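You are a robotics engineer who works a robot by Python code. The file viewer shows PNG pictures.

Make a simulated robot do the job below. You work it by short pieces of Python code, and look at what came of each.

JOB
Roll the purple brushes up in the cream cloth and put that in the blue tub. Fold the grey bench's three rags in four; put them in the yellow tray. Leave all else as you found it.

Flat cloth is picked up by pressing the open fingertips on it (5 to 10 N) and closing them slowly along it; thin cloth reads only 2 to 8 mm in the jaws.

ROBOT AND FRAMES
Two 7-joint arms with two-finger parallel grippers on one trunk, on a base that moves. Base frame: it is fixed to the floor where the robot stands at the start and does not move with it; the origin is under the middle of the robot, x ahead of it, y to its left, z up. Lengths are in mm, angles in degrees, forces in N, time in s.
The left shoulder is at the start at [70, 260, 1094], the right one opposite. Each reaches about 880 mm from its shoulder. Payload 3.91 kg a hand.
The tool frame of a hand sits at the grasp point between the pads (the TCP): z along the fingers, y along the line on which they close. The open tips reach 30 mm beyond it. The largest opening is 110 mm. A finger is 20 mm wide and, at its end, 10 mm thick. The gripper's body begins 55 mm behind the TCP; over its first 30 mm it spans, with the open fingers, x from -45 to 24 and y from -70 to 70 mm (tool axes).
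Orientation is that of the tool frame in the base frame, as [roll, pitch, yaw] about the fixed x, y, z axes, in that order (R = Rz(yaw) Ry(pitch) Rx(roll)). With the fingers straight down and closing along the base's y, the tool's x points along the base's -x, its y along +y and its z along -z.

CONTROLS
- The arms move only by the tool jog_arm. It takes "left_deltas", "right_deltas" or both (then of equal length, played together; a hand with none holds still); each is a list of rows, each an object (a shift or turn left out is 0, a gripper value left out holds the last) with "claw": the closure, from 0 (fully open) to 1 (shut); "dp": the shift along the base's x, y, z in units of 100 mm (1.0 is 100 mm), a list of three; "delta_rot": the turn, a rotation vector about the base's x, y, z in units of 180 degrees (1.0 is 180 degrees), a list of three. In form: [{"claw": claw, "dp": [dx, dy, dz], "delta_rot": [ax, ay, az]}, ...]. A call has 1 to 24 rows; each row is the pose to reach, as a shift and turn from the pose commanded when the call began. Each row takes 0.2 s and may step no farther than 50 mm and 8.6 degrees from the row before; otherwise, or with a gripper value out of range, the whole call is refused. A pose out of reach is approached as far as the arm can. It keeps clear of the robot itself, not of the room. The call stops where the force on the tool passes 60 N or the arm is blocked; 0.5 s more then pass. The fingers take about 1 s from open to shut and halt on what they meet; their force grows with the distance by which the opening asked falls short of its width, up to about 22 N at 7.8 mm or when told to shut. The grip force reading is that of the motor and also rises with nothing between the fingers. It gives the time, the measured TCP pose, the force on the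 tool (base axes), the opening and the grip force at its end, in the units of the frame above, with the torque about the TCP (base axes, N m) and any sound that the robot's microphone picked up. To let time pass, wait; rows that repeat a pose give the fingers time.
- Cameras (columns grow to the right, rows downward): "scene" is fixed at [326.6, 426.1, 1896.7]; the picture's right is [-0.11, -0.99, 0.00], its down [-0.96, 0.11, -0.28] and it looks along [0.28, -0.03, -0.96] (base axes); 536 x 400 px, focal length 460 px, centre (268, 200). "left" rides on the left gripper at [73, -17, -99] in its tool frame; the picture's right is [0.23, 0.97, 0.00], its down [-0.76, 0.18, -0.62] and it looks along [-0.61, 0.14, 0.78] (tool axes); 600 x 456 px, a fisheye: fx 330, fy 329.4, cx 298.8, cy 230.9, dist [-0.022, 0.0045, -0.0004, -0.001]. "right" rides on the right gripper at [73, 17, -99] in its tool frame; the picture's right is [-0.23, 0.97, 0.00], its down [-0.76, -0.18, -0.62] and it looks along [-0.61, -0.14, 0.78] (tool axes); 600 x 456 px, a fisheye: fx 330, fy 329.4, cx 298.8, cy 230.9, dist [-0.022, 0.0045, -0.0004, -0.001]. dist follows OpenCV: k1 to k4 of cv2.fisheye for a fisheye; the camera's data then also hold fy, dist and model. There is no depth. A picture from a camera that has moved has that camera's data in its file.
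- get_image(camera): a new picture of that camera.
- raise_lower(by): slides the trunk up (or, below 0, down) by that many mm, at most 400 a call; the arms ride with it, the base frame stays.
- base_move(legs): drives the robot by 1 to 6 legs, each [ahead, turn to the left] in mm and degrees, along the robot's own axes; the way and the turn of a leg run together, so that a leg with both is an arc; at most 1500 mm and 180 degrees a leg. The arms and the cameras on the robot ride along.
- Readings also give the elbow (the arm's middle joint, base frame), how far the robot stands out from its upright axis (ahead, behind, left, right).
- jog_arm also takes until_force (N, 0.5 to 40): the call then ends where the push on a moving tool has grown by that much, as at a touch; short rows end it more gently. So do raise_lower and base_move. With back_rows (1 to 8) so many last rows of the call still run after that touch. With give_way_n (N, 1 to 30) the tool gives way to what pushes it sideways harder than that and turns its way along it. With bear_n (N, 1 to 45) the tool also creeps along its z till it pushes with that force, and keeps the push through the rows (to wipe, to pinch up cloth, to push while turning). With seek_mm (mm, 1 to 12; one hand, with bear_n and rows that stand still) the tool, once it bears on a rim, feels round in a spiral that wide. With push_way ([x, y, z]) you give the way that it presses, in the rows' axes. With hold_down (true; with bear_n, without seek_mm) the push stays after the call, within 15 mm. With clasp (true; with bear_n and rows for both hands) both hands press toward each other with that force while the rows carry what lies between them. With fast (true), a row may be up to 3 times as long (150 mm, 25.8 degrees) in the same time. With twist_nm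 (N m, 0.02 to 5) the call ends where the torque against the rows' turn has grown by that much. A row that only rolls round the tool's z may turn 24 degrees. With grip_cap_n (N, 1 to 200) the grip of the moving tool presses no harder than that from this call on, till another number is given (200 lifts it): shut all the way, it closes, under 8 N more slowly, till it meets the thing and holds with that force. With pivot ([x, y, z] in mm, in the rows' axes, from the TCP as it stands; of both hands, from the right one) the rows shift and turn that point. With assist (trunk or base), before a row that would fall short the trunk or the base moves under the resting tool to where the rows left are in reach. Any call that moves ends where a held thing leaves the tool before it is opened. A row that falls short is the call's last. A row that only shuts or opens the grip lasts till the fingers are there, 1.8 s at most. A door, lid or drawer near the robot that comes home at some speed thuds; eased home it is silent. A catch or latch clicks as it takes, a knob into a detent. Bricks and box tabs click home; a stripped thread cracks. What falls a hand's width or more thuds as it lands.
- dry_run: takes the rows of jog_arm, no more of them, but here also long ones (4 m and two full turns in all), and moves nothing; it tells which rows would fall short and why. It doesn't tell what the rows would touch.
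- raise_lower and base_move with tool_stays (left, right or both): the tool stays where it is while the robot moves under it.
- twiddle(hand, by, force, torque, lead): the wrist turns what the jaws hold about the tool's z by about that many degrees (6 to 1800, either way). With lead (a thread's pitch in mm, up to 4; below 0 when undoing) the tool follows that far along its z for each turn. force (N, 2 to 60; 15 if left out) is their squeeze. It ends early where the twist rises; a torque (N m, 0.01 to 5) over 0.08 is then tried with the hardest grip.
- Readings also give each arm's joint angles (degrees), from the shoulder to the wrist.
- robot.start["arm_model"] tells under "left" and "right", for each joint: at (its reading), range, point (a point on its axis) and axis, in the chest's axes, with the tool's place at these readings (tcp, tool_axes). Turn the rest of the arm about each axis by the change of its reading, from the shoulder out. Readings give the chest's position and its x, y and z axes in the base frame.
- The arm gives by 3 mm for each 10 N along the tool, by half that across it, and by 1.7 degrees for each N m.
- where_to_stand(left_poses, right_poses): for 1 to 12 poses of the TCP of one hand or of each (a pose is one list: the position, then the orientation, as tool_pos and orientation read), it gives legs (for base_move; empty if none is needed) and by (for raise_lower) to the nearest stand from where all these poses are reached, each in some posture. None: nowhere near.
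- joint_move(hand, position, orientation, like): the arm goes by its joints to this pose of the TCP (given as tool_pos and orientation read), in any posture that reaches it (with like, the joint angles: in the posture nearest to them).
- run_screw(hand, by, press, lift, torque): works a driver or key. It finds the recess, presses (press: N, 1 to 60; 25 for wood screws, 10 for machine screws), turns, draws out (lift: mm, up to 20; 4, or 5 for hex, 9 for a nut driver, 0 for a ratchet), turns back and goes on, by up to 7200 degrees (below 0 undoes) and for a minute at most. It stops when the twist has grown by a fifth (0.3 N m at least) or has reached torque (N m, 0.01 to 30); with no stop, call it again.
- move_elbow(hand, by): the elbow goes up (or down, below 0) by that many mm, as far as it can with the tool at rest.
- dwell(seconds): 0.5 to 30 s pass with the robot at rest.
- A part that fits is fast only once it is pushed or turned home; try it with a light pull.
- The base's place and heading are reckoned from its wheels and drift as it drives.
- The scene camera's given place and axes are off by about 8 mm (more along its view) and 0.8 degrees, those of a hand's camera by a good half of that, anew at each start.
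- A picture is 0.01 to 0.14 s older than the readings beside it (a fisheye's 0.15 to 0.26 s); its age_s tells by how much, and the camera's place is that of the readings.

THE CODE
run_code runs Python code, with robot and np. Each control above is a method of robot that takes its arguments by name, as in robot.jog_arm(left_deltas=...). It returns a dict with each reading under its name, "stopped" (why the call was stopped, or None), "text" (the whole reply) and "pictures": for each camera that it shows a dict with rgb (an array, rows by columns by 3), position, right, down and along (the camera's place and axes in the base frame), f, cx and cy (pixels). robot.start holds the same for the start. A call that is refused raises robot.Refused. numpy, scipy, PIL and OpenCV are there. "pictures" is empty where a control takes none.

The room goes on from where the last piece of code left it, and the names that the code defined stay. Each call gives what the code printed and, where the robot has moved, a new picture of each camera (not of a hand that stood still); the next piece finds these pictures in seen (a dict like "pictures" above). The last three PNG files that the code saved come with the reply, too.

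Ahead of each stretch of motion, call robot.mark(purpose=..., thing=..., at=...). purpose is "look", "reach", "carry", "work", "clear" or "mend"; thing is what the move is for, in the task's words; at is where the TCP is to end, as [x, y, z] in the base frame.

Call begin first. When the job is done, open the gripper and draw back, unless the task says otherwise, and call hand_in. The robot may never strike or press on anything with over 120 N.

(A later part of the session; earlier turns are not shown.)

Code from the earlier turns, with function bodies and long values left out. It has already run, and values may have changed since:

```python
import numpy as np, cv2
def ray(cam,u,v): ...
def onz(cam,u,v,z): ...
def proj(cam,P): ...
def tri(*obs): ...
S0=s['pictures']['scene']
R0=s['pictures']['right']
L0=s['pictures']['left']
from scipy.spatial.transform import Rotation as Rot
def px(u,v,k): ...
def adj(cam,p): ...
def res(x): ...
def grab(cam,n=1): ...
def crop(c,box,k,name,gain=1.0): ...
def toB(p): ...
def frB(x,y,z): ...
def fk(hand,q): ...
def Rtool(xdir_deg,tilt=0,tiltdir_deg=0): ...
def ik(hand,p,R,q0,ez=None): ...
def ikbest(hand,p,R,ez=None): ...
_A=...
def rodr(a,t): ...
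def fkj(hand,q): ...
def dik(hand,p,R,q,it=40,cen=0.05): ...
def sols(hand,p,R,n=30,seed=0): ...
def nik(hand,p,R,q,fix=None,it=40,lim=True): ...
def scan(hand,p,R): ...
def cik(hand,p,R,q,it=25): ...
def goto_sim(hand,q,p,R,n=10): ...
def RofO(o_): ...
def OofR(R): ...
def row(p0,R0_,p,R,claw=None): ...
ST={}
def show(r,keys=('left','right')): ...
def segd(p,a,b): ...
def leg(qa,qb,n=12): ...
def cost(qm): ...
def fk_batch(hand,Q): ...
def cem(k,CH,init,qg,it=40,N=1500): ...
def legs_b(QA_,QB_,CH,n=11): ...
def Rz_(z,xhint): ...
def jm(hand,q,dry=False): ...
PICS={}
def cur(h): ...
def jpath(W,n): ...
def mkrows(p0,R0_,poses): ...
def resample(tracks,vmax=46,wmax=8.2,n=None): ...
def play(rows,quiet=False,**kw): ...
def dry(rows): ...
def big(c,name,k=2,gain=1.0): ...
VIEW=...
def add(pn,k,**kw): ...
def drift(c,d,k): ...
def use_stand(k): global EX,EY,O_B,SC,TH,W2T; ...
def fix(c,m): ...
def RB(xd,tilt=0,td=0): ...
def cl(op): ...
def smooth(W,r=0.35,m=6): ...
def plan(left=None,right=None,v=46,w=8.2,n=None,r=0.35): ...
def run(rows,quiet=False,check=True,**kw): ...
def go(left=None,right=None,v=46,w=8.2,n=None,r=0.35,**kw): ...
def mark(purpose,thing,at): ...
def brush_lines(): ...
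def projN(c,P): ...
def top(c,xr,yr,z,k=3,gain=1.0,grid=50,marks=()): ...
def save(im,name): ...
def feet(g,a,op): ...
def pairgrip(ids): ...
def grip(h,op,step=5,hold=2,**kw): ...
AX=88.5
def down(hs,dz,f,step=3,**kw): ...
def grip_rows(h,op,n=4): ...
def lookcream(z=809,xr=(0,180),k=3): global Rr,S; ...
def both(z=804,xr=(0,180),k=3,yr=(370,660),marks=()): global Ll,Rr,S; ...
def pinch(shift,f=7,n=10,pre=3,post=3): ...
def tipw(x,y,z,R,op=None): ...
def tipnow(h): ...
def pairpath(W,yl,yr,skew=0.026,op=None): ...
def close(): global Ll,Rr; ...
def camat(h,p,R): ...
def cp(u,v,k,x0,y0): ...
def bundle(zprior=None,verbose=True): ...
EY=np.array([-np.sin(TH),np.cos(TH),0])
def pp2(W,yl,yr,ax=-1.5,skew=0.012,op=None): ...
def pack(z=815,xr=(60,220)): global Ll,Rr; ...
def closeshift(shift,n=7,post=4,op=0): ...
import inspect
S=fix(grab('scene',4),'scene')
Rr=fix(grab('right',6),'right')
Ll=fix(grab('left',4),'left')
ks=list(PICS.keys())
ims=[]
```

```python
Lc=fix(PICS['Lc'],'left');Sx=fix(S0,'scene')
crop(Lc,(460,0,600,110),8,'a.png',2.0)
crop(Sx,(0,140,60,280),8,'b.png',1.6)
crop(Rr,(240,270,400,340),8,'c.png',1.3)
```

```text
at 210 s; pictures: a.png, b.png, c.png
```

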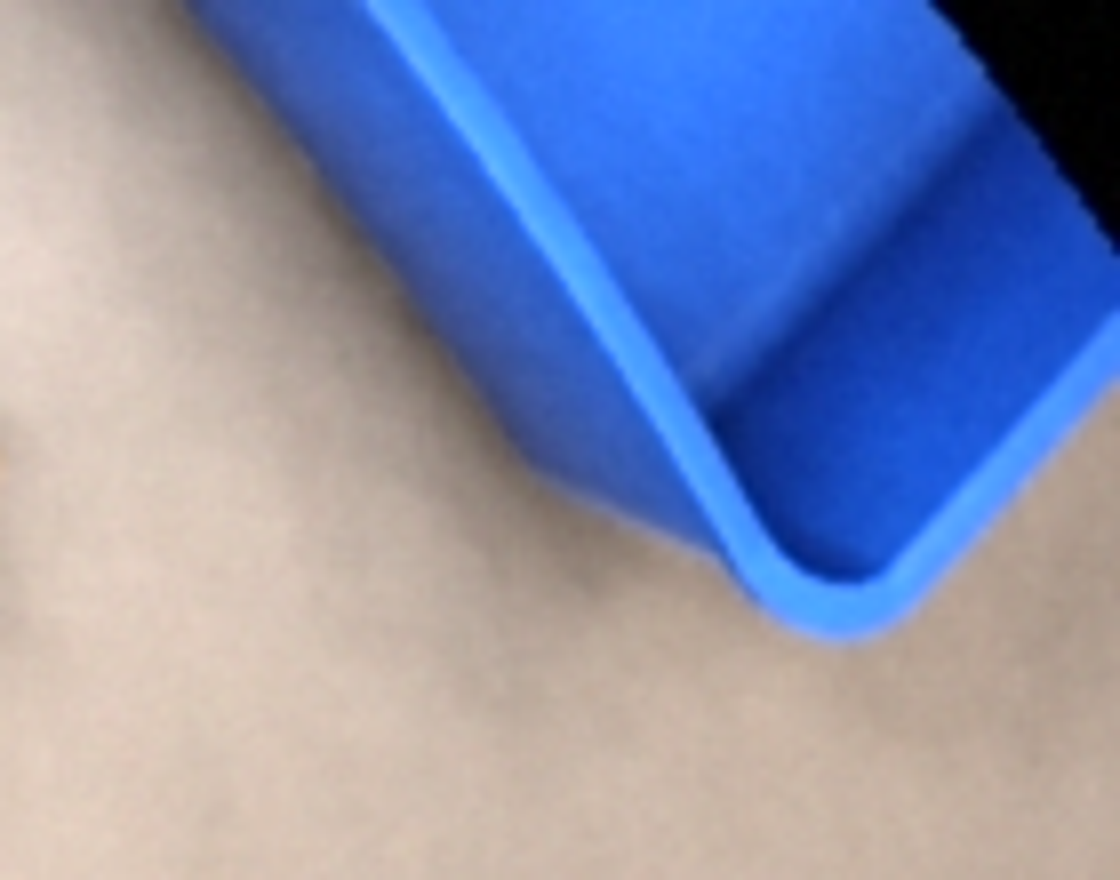

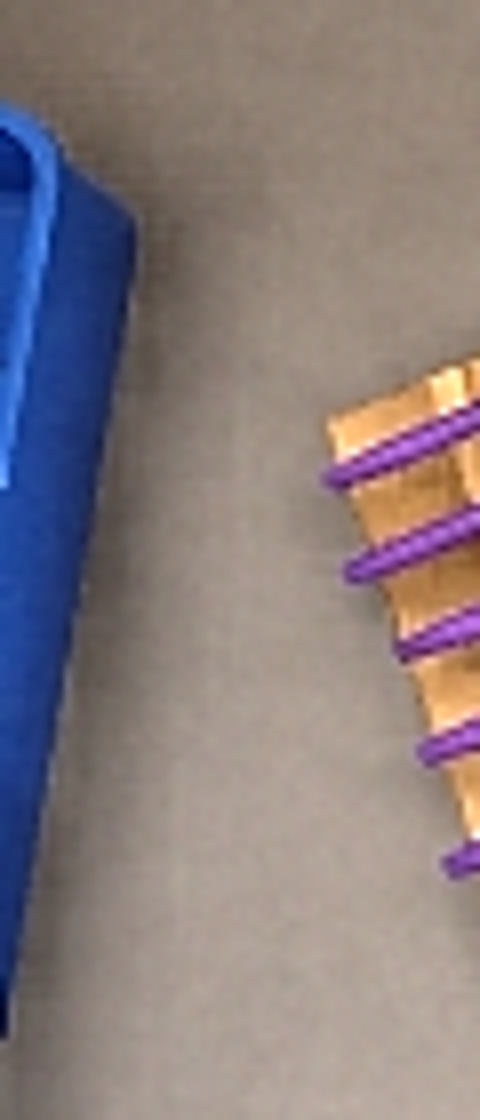

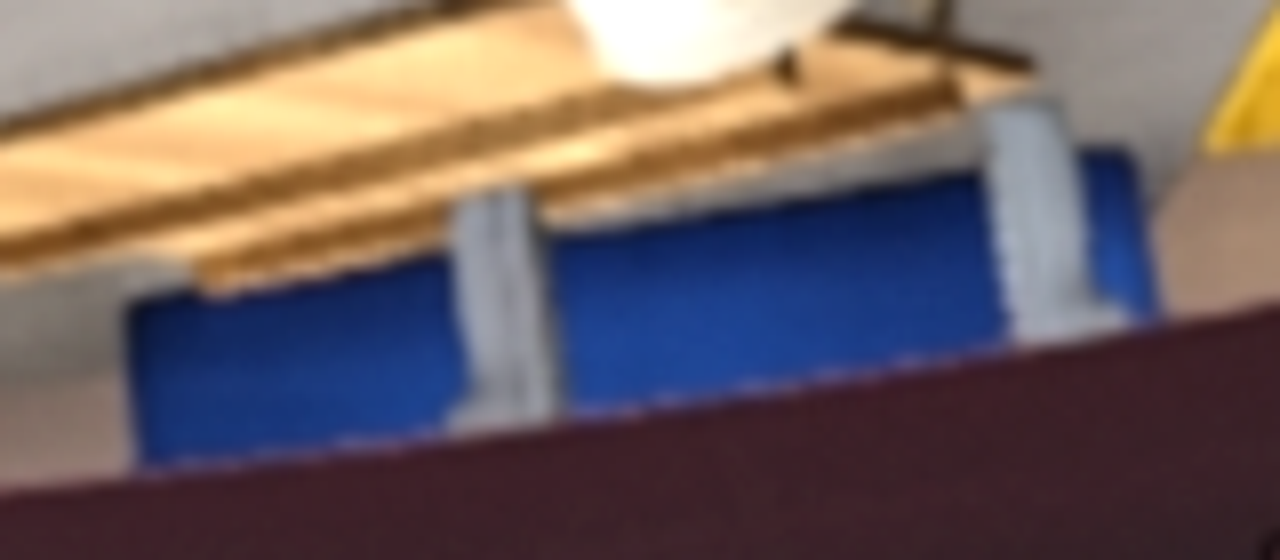

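```python
p,e=tri((Lc,*cp(840,612,8,460,0)),(Sx,*cp(38,135,8,0,140)));print('rim corner',toB(p),e)
for uv in((530,465),(190,0)):print('base L',toB(onz(Lc,*cp(*uv,8,460,0),802.5)))
for uv in((135,230),(3,1035)):print('base S',toB(onz(Sx,*cp(*uv,8,0,140),802.5)))
zr=p[2]
for uv in((385,0),(720,520),(950,550),(1120,345)):print('rim L',toB(onz(Lc,*cp(*uv,8,460,0),zr)))
for uv in((130,310),(1135,155)):
    o,d=ray(Rr,*cp(*uv,8,240,270));print('R',[toB(o+d*(yy-toB(o)[1])/(d@EY)).round() for yy in (980,1010,1040)])
for uv in((715,410),(985,100)):print('floor L',toB(onz(Lc,*cp(*uv,8,460,0),806)))
# arm model
def chest():
    return np.array(ST['chest position']),np.array(ST['chest axes']).T
def armsim(h,W,q=None,n=8,pr=True):
    c,A=chest();q=np.array(ST[h+'_joint angles'] if q is None else q,float);p0,R0_=cur(h);out=[]
    for (p1,R1,*_) in W:
        for t in np.linspace(0,1,n+1)[1:]:
            p=p0*(1-t)+p1*t;R=Rot.from_rotvec(Rot.from_matrix(R1@R0_.T).as_rotvec()*t).as_matrix()@R0_
            q,e,el=cik(h,A.T@(p-c),A.T@R,q)
        p0,R0_=p1,R1
        P=fkj(h,q)[2]
        if pr:print(toB(p1).round(),'err',round(e,1),'q',q.round(),'elb',toB(c+A@P[3]).round(),'wr',toB(c+A@P[5]).round())
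    return q
print(toB(np.array(ST['left_elbow'])), [toB(chest()[0]+chest()[1]@P).round() for P in fkj('left',ST['left_joint angles'])[2]])
armsim('left',[tipw(115,512,900,RB(88.5)),tipw(150,750,950,RB(40)),tipw(190,950,950,RB(-9)),tipw(200,1090,950,RB(-9)),tipw(200,1090,810,RB(-9))])
print(_A['left'][5])
```

```text
rim corner [348.6 972.3 858.9] [1.7, 1.7]
base L [336.2 968.1 802.5]
base L [251.8 968.1 802.5]
base S [339.1 968.6 802.5]
base S [ 90.  966.7 802.5]
rim L [246.5 964.6 858.9]
rim L [325.8 963.9 858.9]
rim L [355.8 997.  858.9]
rim L [ 354.2 1045.4  858.9]
R [array([350., 980., 806.]), array([ 359., 1010.,  802.]), array([ 368., 1040.,  798.])]
R [array([ 24., 980., 806.]), array([  22., 1010.,  802.]), array([  19., 1040.,  798.])]
floor L [ 349.9 1001.2  806. ]
floor L [ 347.3 1085.1  806. ]
[ 139.  735. 1251.] [array([-236.,  697., 1193.]), array([-235.,  769., 1193.]), array([-123.,  768., 1214.]), array([ 139.,  735., 1251.]), array([ 112.,  524., 1153.]), array([ 116.,  522., 1076.]), array([ 116.,  522., 1021.])]
[115. 512. 928.] err 0.0 q [ 105.   -0. -110.  109.  -66.    8.  108.] elb [ 132.  731. 1283.] wr [ 115.  512. 1118.]
[150. 750. 978.] err 0.0 q [ 117.   35. -120.  122.  -66.   12.   35.] elb [  67.  956. 1329.] wr [ 150.  750. 1168.]
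[190. 950. 978.] err 0.0 q [ 124.   53. -134.  103.  -70.   15.  -54.] elb [ -14. 1055. 1311.] wr [ 190.  950. 1168.]
[ 200. 1090.  978.] err 0.0 q [ 122.   59. -137.   78.  -75.   20.  -83.] elb [ -36. 1079. 1288.] wr [ 200. 1090. 1168.]
[ 200. 1090.  838.] err 0.0 q [ 100.   59. -132.   74.  -59.   14.  -81.] elb [ -13. 1077. 1212.] wr [ 200. 1090. 1028.]
[[ -66.  170.]
 [ -23.  147.]
 [-147.  147.]
 [   2.  144.]
 [ -84.   84.]
 [-115.  115.]
 [-172.  172.]]
at 210 s; pictures: none, as the robot has not moved
```

```python
R=RB(AX)
w=tipw(146,513,827,R,80)
mark('work','cream cloth roll: smooth its loose end',w[0])
go(left=[tipw(140,515,840,R,76),w],v=25)
r=down(['left'],16,1.5,step=2)
print(tipnow('left'))
Rr=fix(grab('right',3),'right');Ll=fix(grab('left',2),'left')
crop(Rr,(250,170,410,310),7,'a.png');crop(Ll,(110,0,530,330),2.5,'b.png',1.2)
```

```text
t 211.3 stopped: None
  left [553.1 532.8 855. ] [-180.    -0.3   79.2] F [-0.2  0.3 -0.2] open 79.9 gf 0.1 elb [581.0, 740.0, 1227.0] q [  97   -2 -116   98  -63    4   98]
  ["left joints allow a turn about the tool's z of: [280.0, -80.0]"]
t 213.6 stopped: stopped in row 8 (left hand): the force on the tool changed by as much as was asked; the commanded pose now lies on the row's line, as far along as the tool got
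  left [552.6 532.3 841.9] [-180.    -0.3   79.2] F [-0.3  0.2 -0.3] open 80.2 gf 0.2 elb [580.0, 737.0, 1219.0] q [  96   -2 -118   97  -62    3   98]
  ["left joints allow a turn about the tool's z of: [280.0, -80.0]", "stopped in row 8 (left hand): the force on the tool changed by as much as was asked; the commanded pose now lies on the row's line, as far along as the tool got"]
[145.6 512.7 813.9]
at 214 s; pictures: scene, left, a.png, b.png
```

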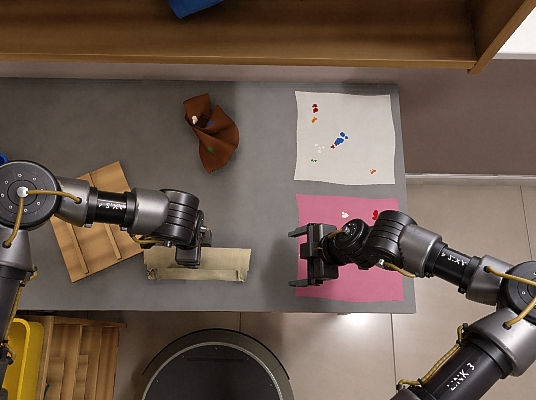

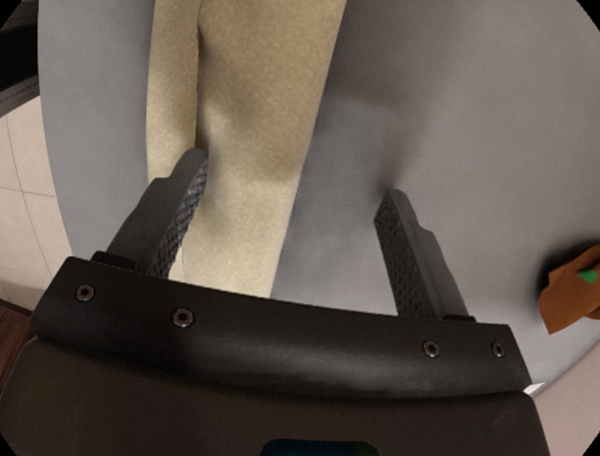

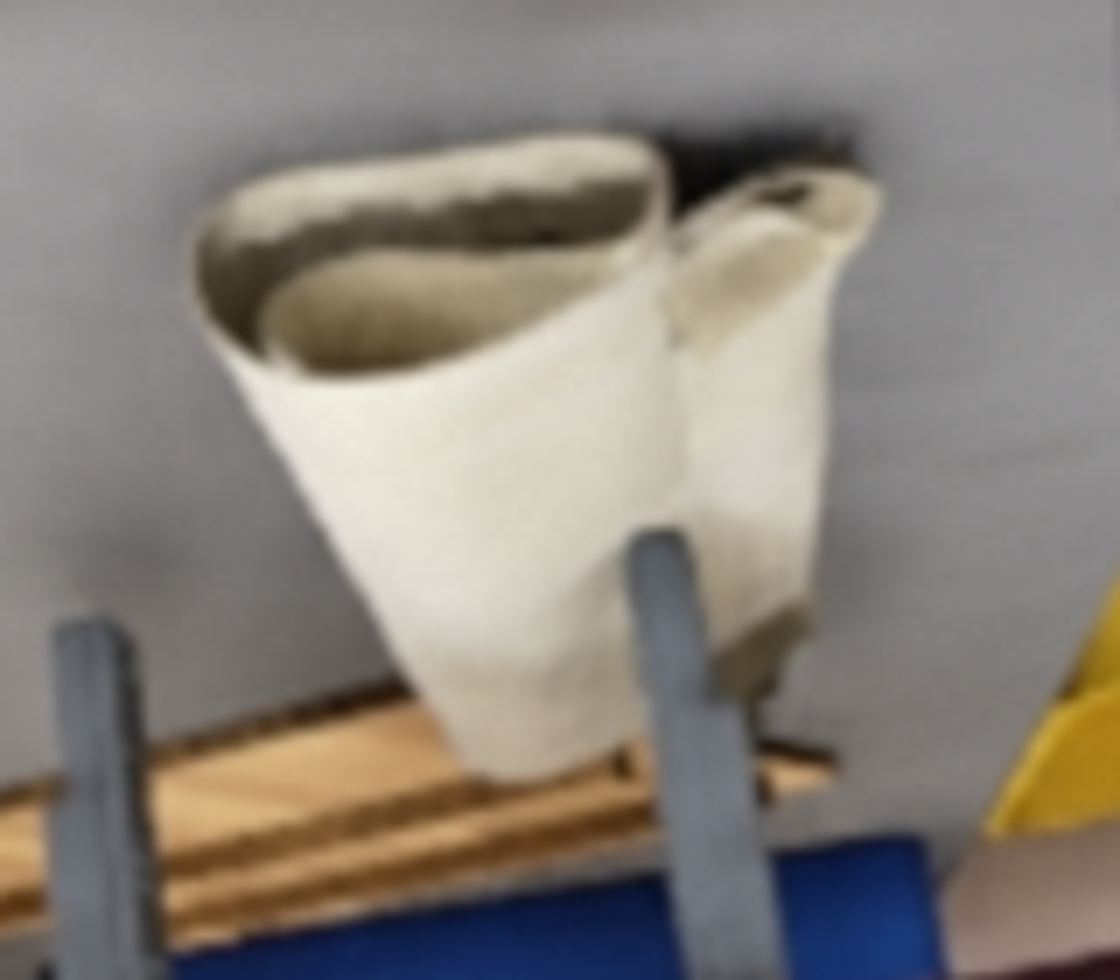

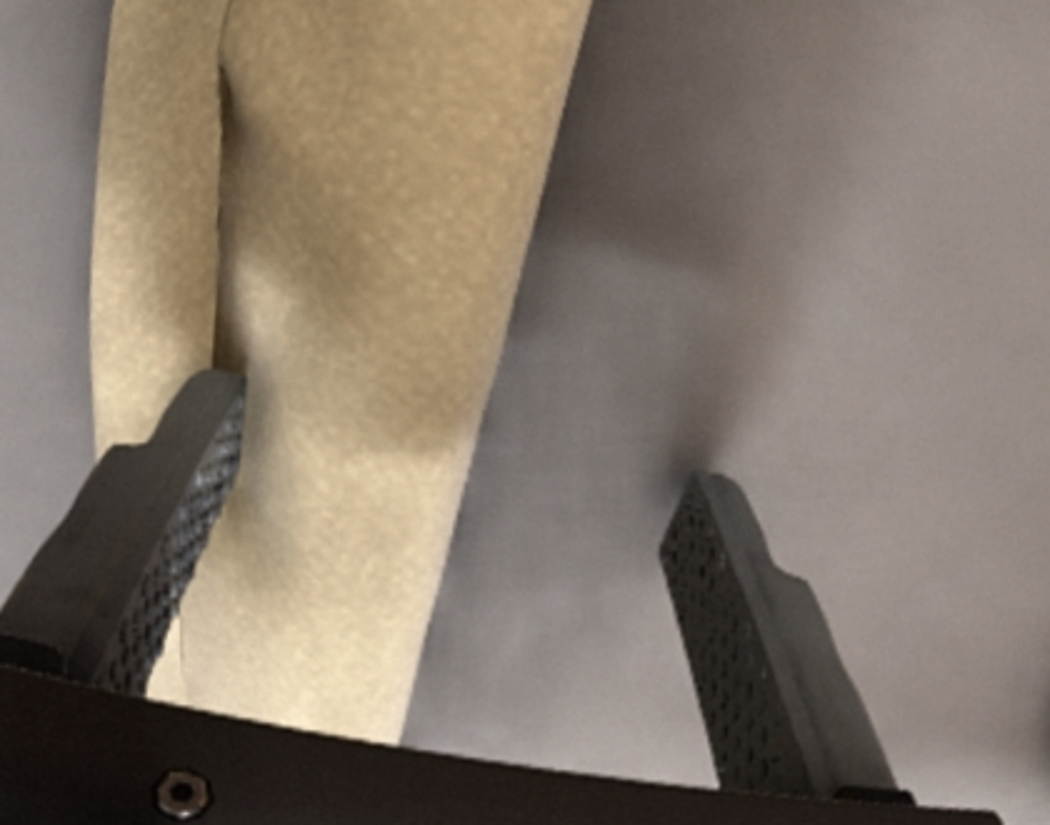

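```python
Ll=fix(grab('left',4),'left')
save(np.vstack([top(Ll,(60,160),(440,600),z_,6,1.2,grid=20,marks=feet((145.6,512.7),AX,80)) for z_ in(814,)]),'a.png')
crop(Ll,(150,100,260,260),7,'b.png',1.2)
```

```text
at 214 s; pictures: a.png, b.png
```

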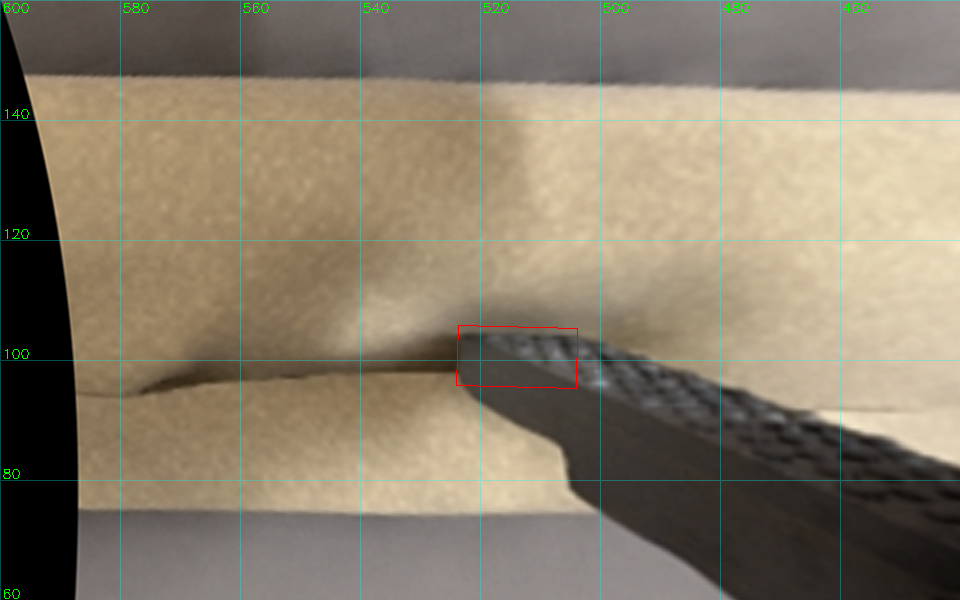

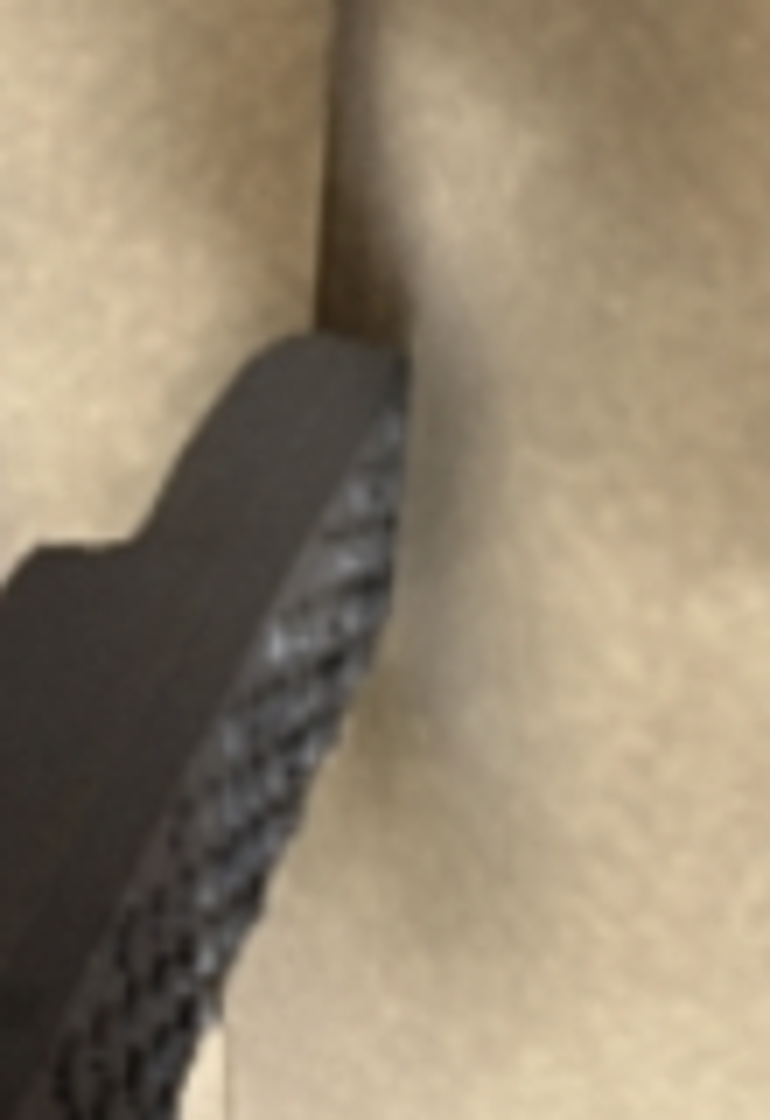

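```python
R=RB(AX)
W=[tipw(146.5,513,820,R,80),tipw(150.5,513,820,R,80),tipw(150.5,513,814.3,R,80),tipw(143,513,813.8,R,80),tipw(138,513,809,R,80),tipw(133,513,805.5,R,80)]
mark('work','cream cloth roll: smooth its loose end',W[-1][0])
go(left=W,v=4,r=0.15)
print(tipnow('left'))
Rr=fix(grab('right',3),'right');Ll=fix(grab('left',3),'left')
crop(Rr,(250,170,410,310),7,'a.png');crop(Ll,(110,0,530,330),2.5,'b.png',1.2)
```

```text
t 215.8 stopped: None
  left [541.1 535.3 833.6] [-180.     0.2   79.2] F [0.1 0.  0.8] open 79.9 gf 0.1 elb [582.0, 739.0, 1211.0] q [  95   -2 -118   99  -62    0   99]
  ["left joints allow a turn about the tool's z of: [280.0, -80.0]"]
[133.8 513.6 805.6]
at 216 s; pictures: scene, left, a.png, b.png
```

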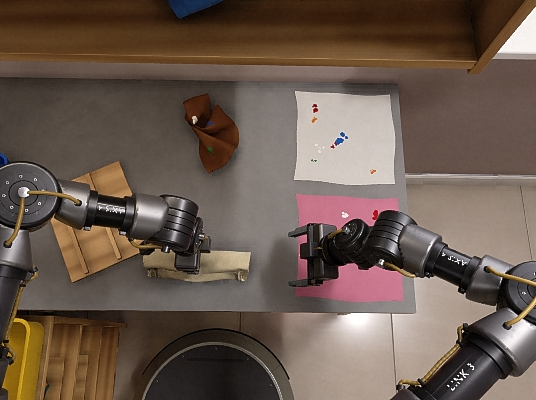

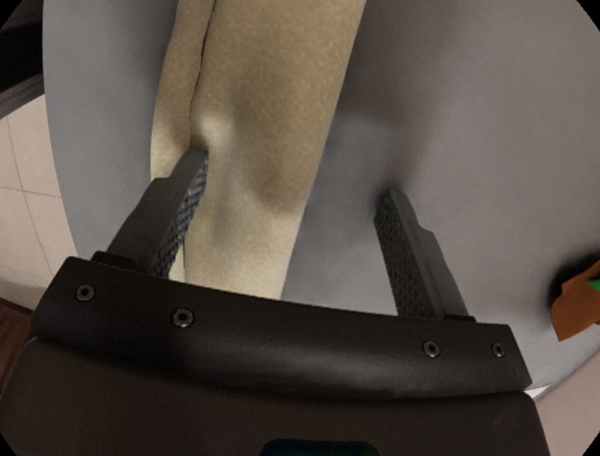

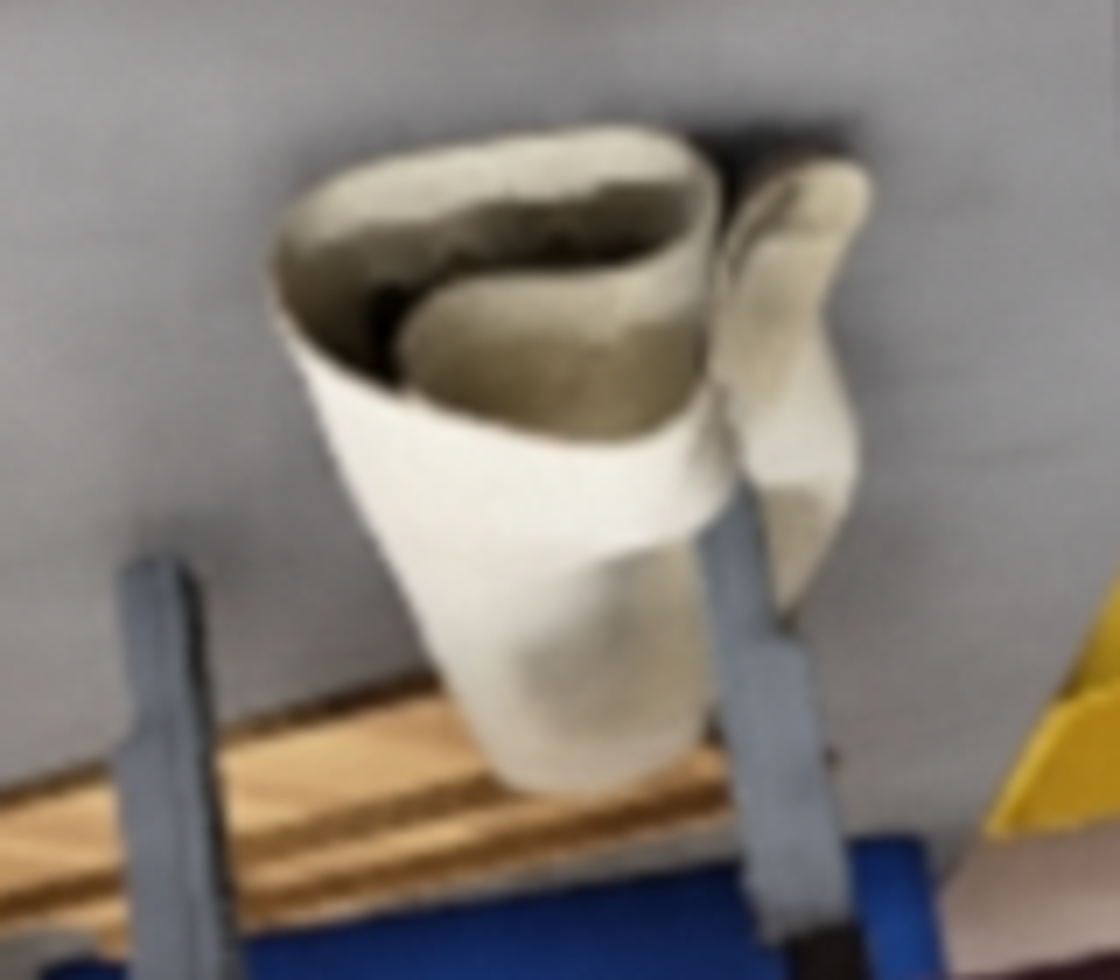

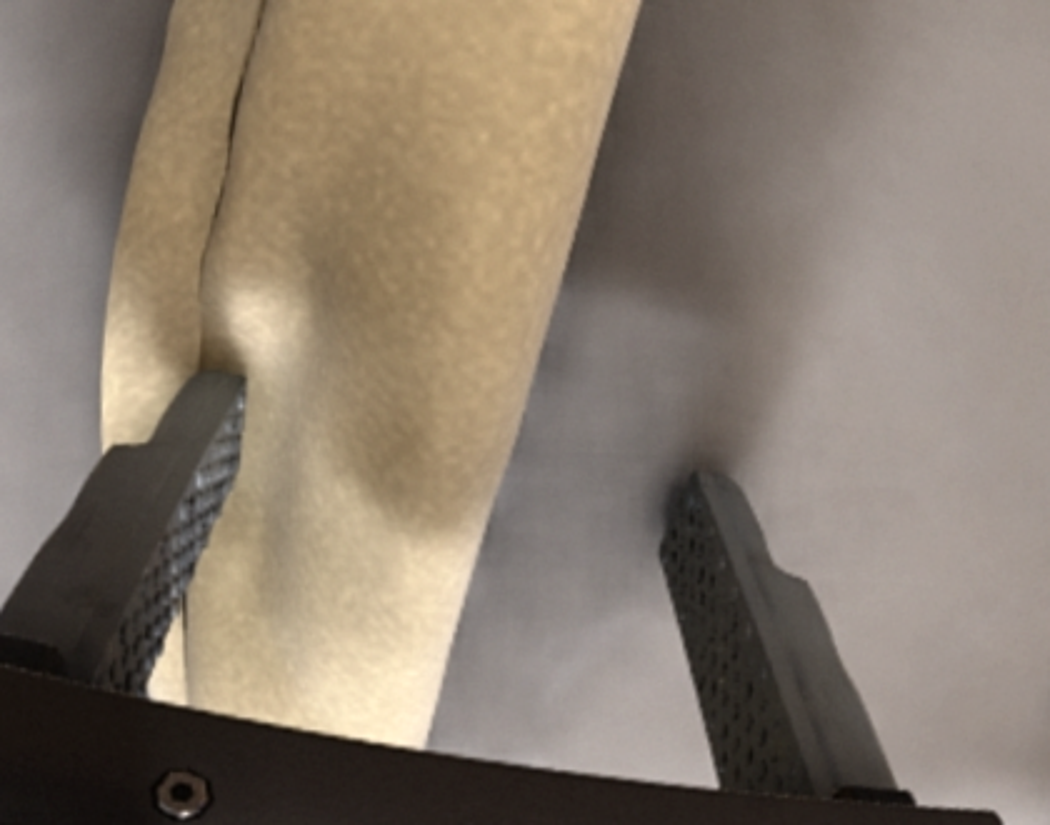

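```python
R=RB(AX)
W=[tipw(128,513,806.8,R,86),tipw(119,513,806.8,R,96)]
mark('work','cream cloth roll: smooth its loose end',W[-1][0])
go(left=W,v=4,r=0.15)
print(tipnow('left'))
Rr=fix(grab('right',3),'right');Ll=fix(grab('left',3),'left')
crop(Rr,(250,170,410,310),7,'a.png');crop(Ll,(80,0,500,330),2.5,'b.png',1.2)
```

```text
t 217.7 stopped: None
  left [526.2 536.6 834.6] [-180.     0.    79.7] F [ 0.   0.2 -0.2] open 96.0 gf 0.0 elb [581.0, 737.0, 1210.0] q [  95   -2 -117  102  -62   -1  103]
  ["left joints allow a turn about the tool's z of: [280.0, -70.0]"]
[118.9 512.7 806.6]
at 218 s; pictures: scene, left, a.png, b.png
```

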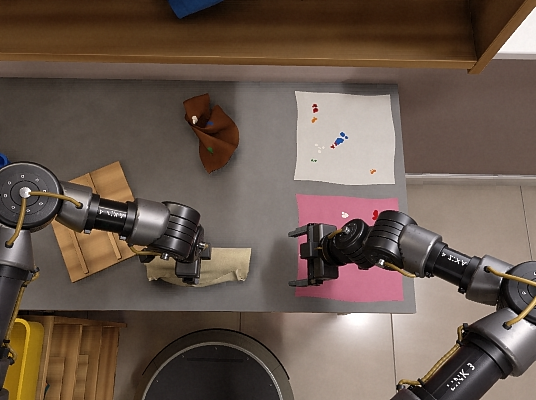

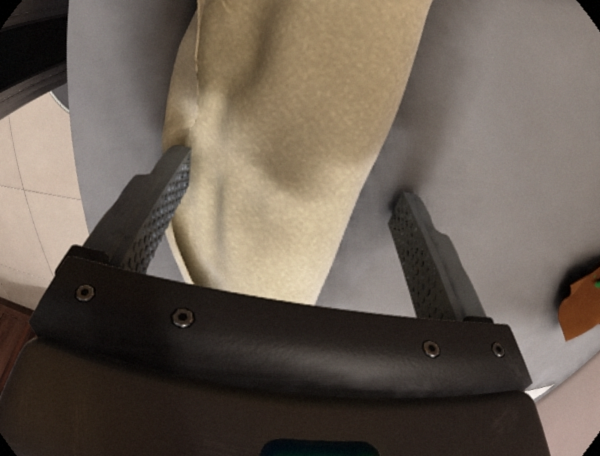

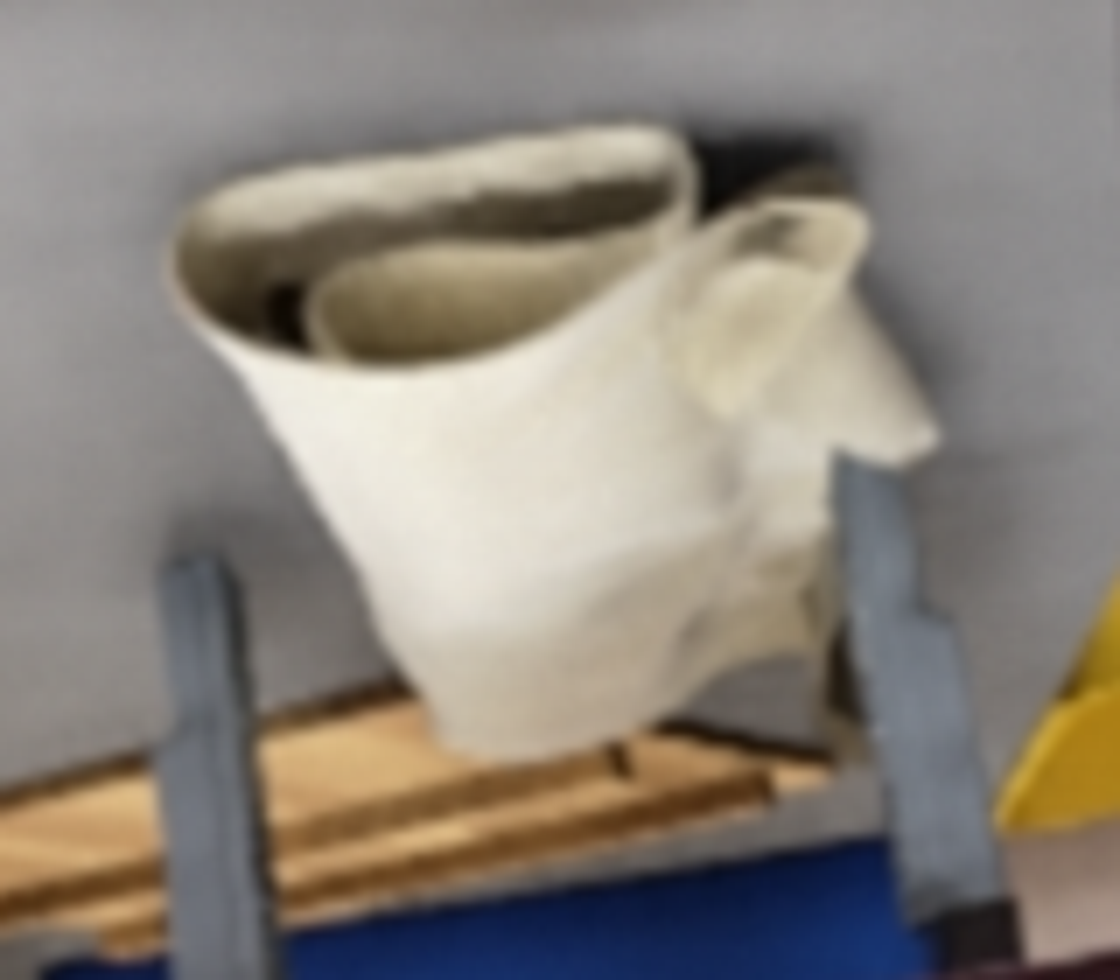

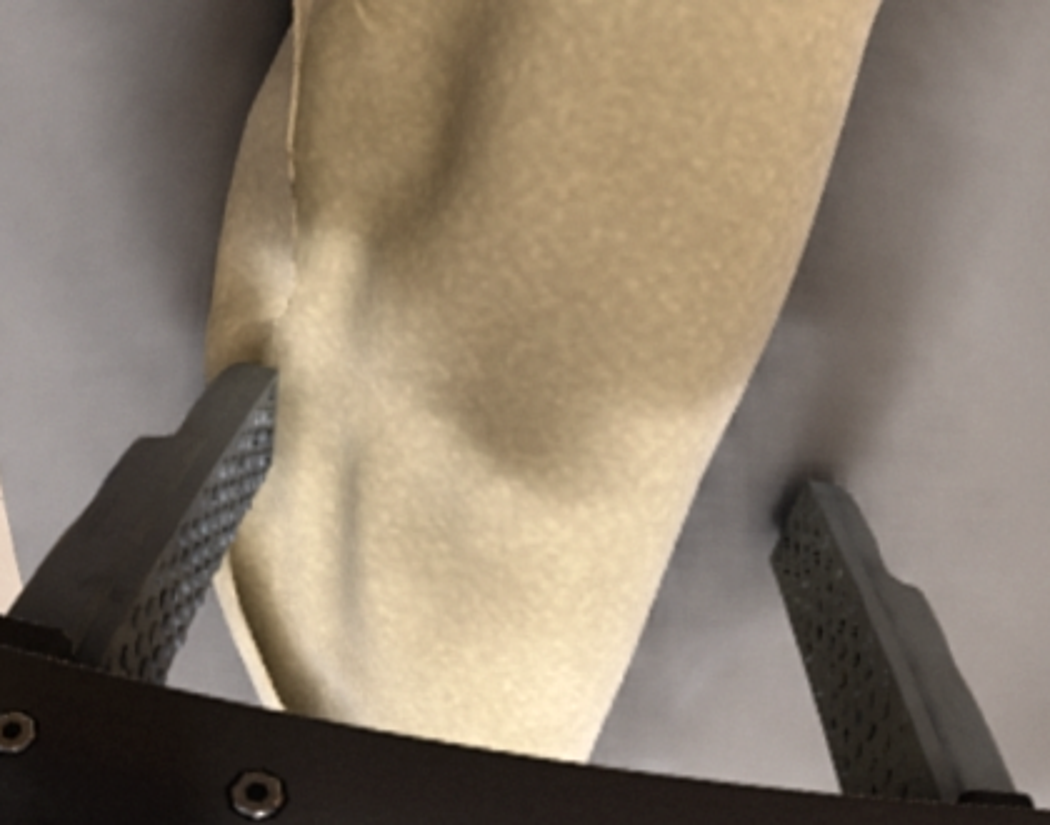

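```python
S=fix(grab('scene',4),'scene')
save(np.vstack([top(c,(30,170),(370,650),807,4,1.2,grid=20,marks=feet((118.9,512.7),AX,96)) for c in(Ll,S)]),'a.png')
crop(Ll,(130,0,260,300),4,'b.png',1.2)
```

```text
at 218 s; pictures: a.png, b.png
```

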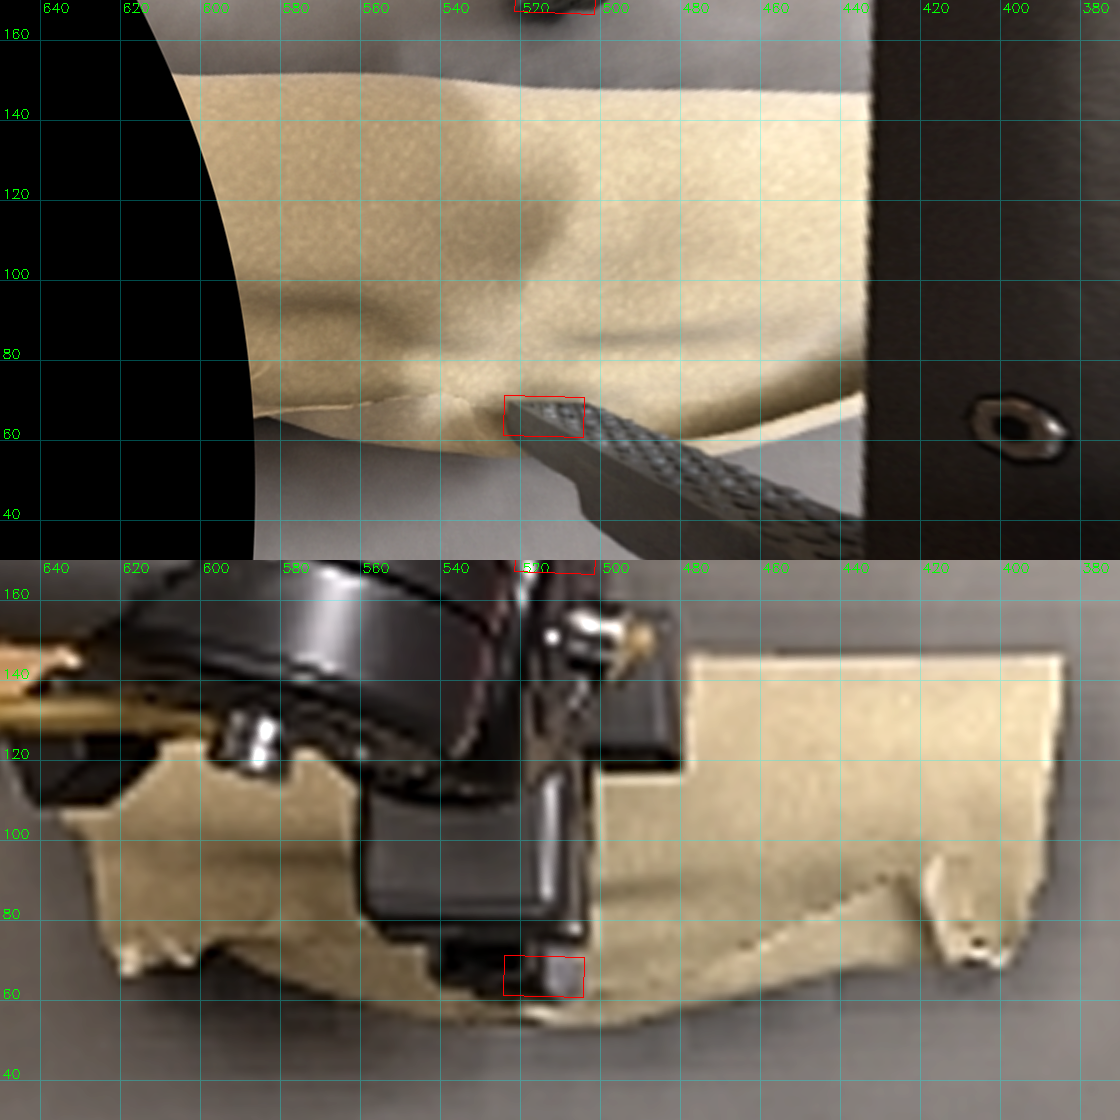

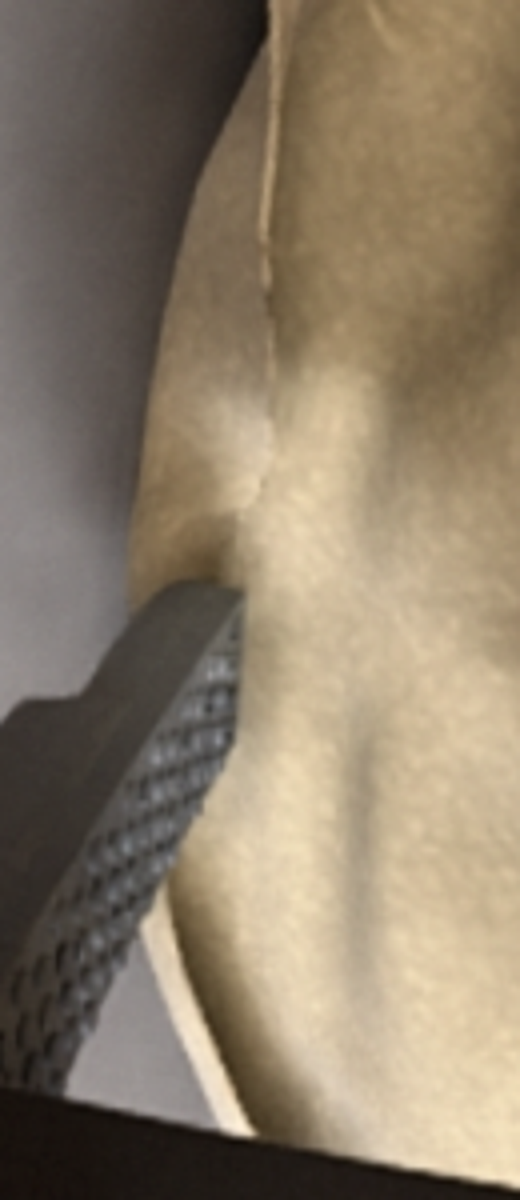

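```python
R=RB(AX)
W=[tipw(112,513,806.5,R,104),tipw(104,513,806.5,R,108),tipw(103,513,822,R,108),tipw(121,513,824,R,70)]
mark('work','cream cloth roll: smooth its loose end',W[1][0])
go(left=W,v=6,r=0.2)
print(tipnow('left'))
Rr=fix(grab('right',3),'right');Ll=fix(grab('left',3),'left');S=fix(grab('scene',3),'scene')
crop(Rr,(250,170,410,310),7,'a.png');crop(Ll,(80,0,500,330),2.5,'b.png',1.2)
save(np.vstack([top(c,(30,170),(370,650),807,4,1.2,grid=20) for c in(Ll,S)]),'c.png')
```

```text
t 219.9 stopped: None
  left [528.  537.  852.2] [-179.9   -0.1   79.7] F [-0.3  0.4 -0.5] open 69.8 gf 0.0 elb [580.0, 740.0, 1226.0] q [  97   -2 -116  103  -63    1  104]
  ["left joints allow a turn about the tool's z of: [280.0, -70.0]"]
[120.5 513.4 824.2]
at 220 s; pictures: scene, left, a.png, b.png, c.png
```

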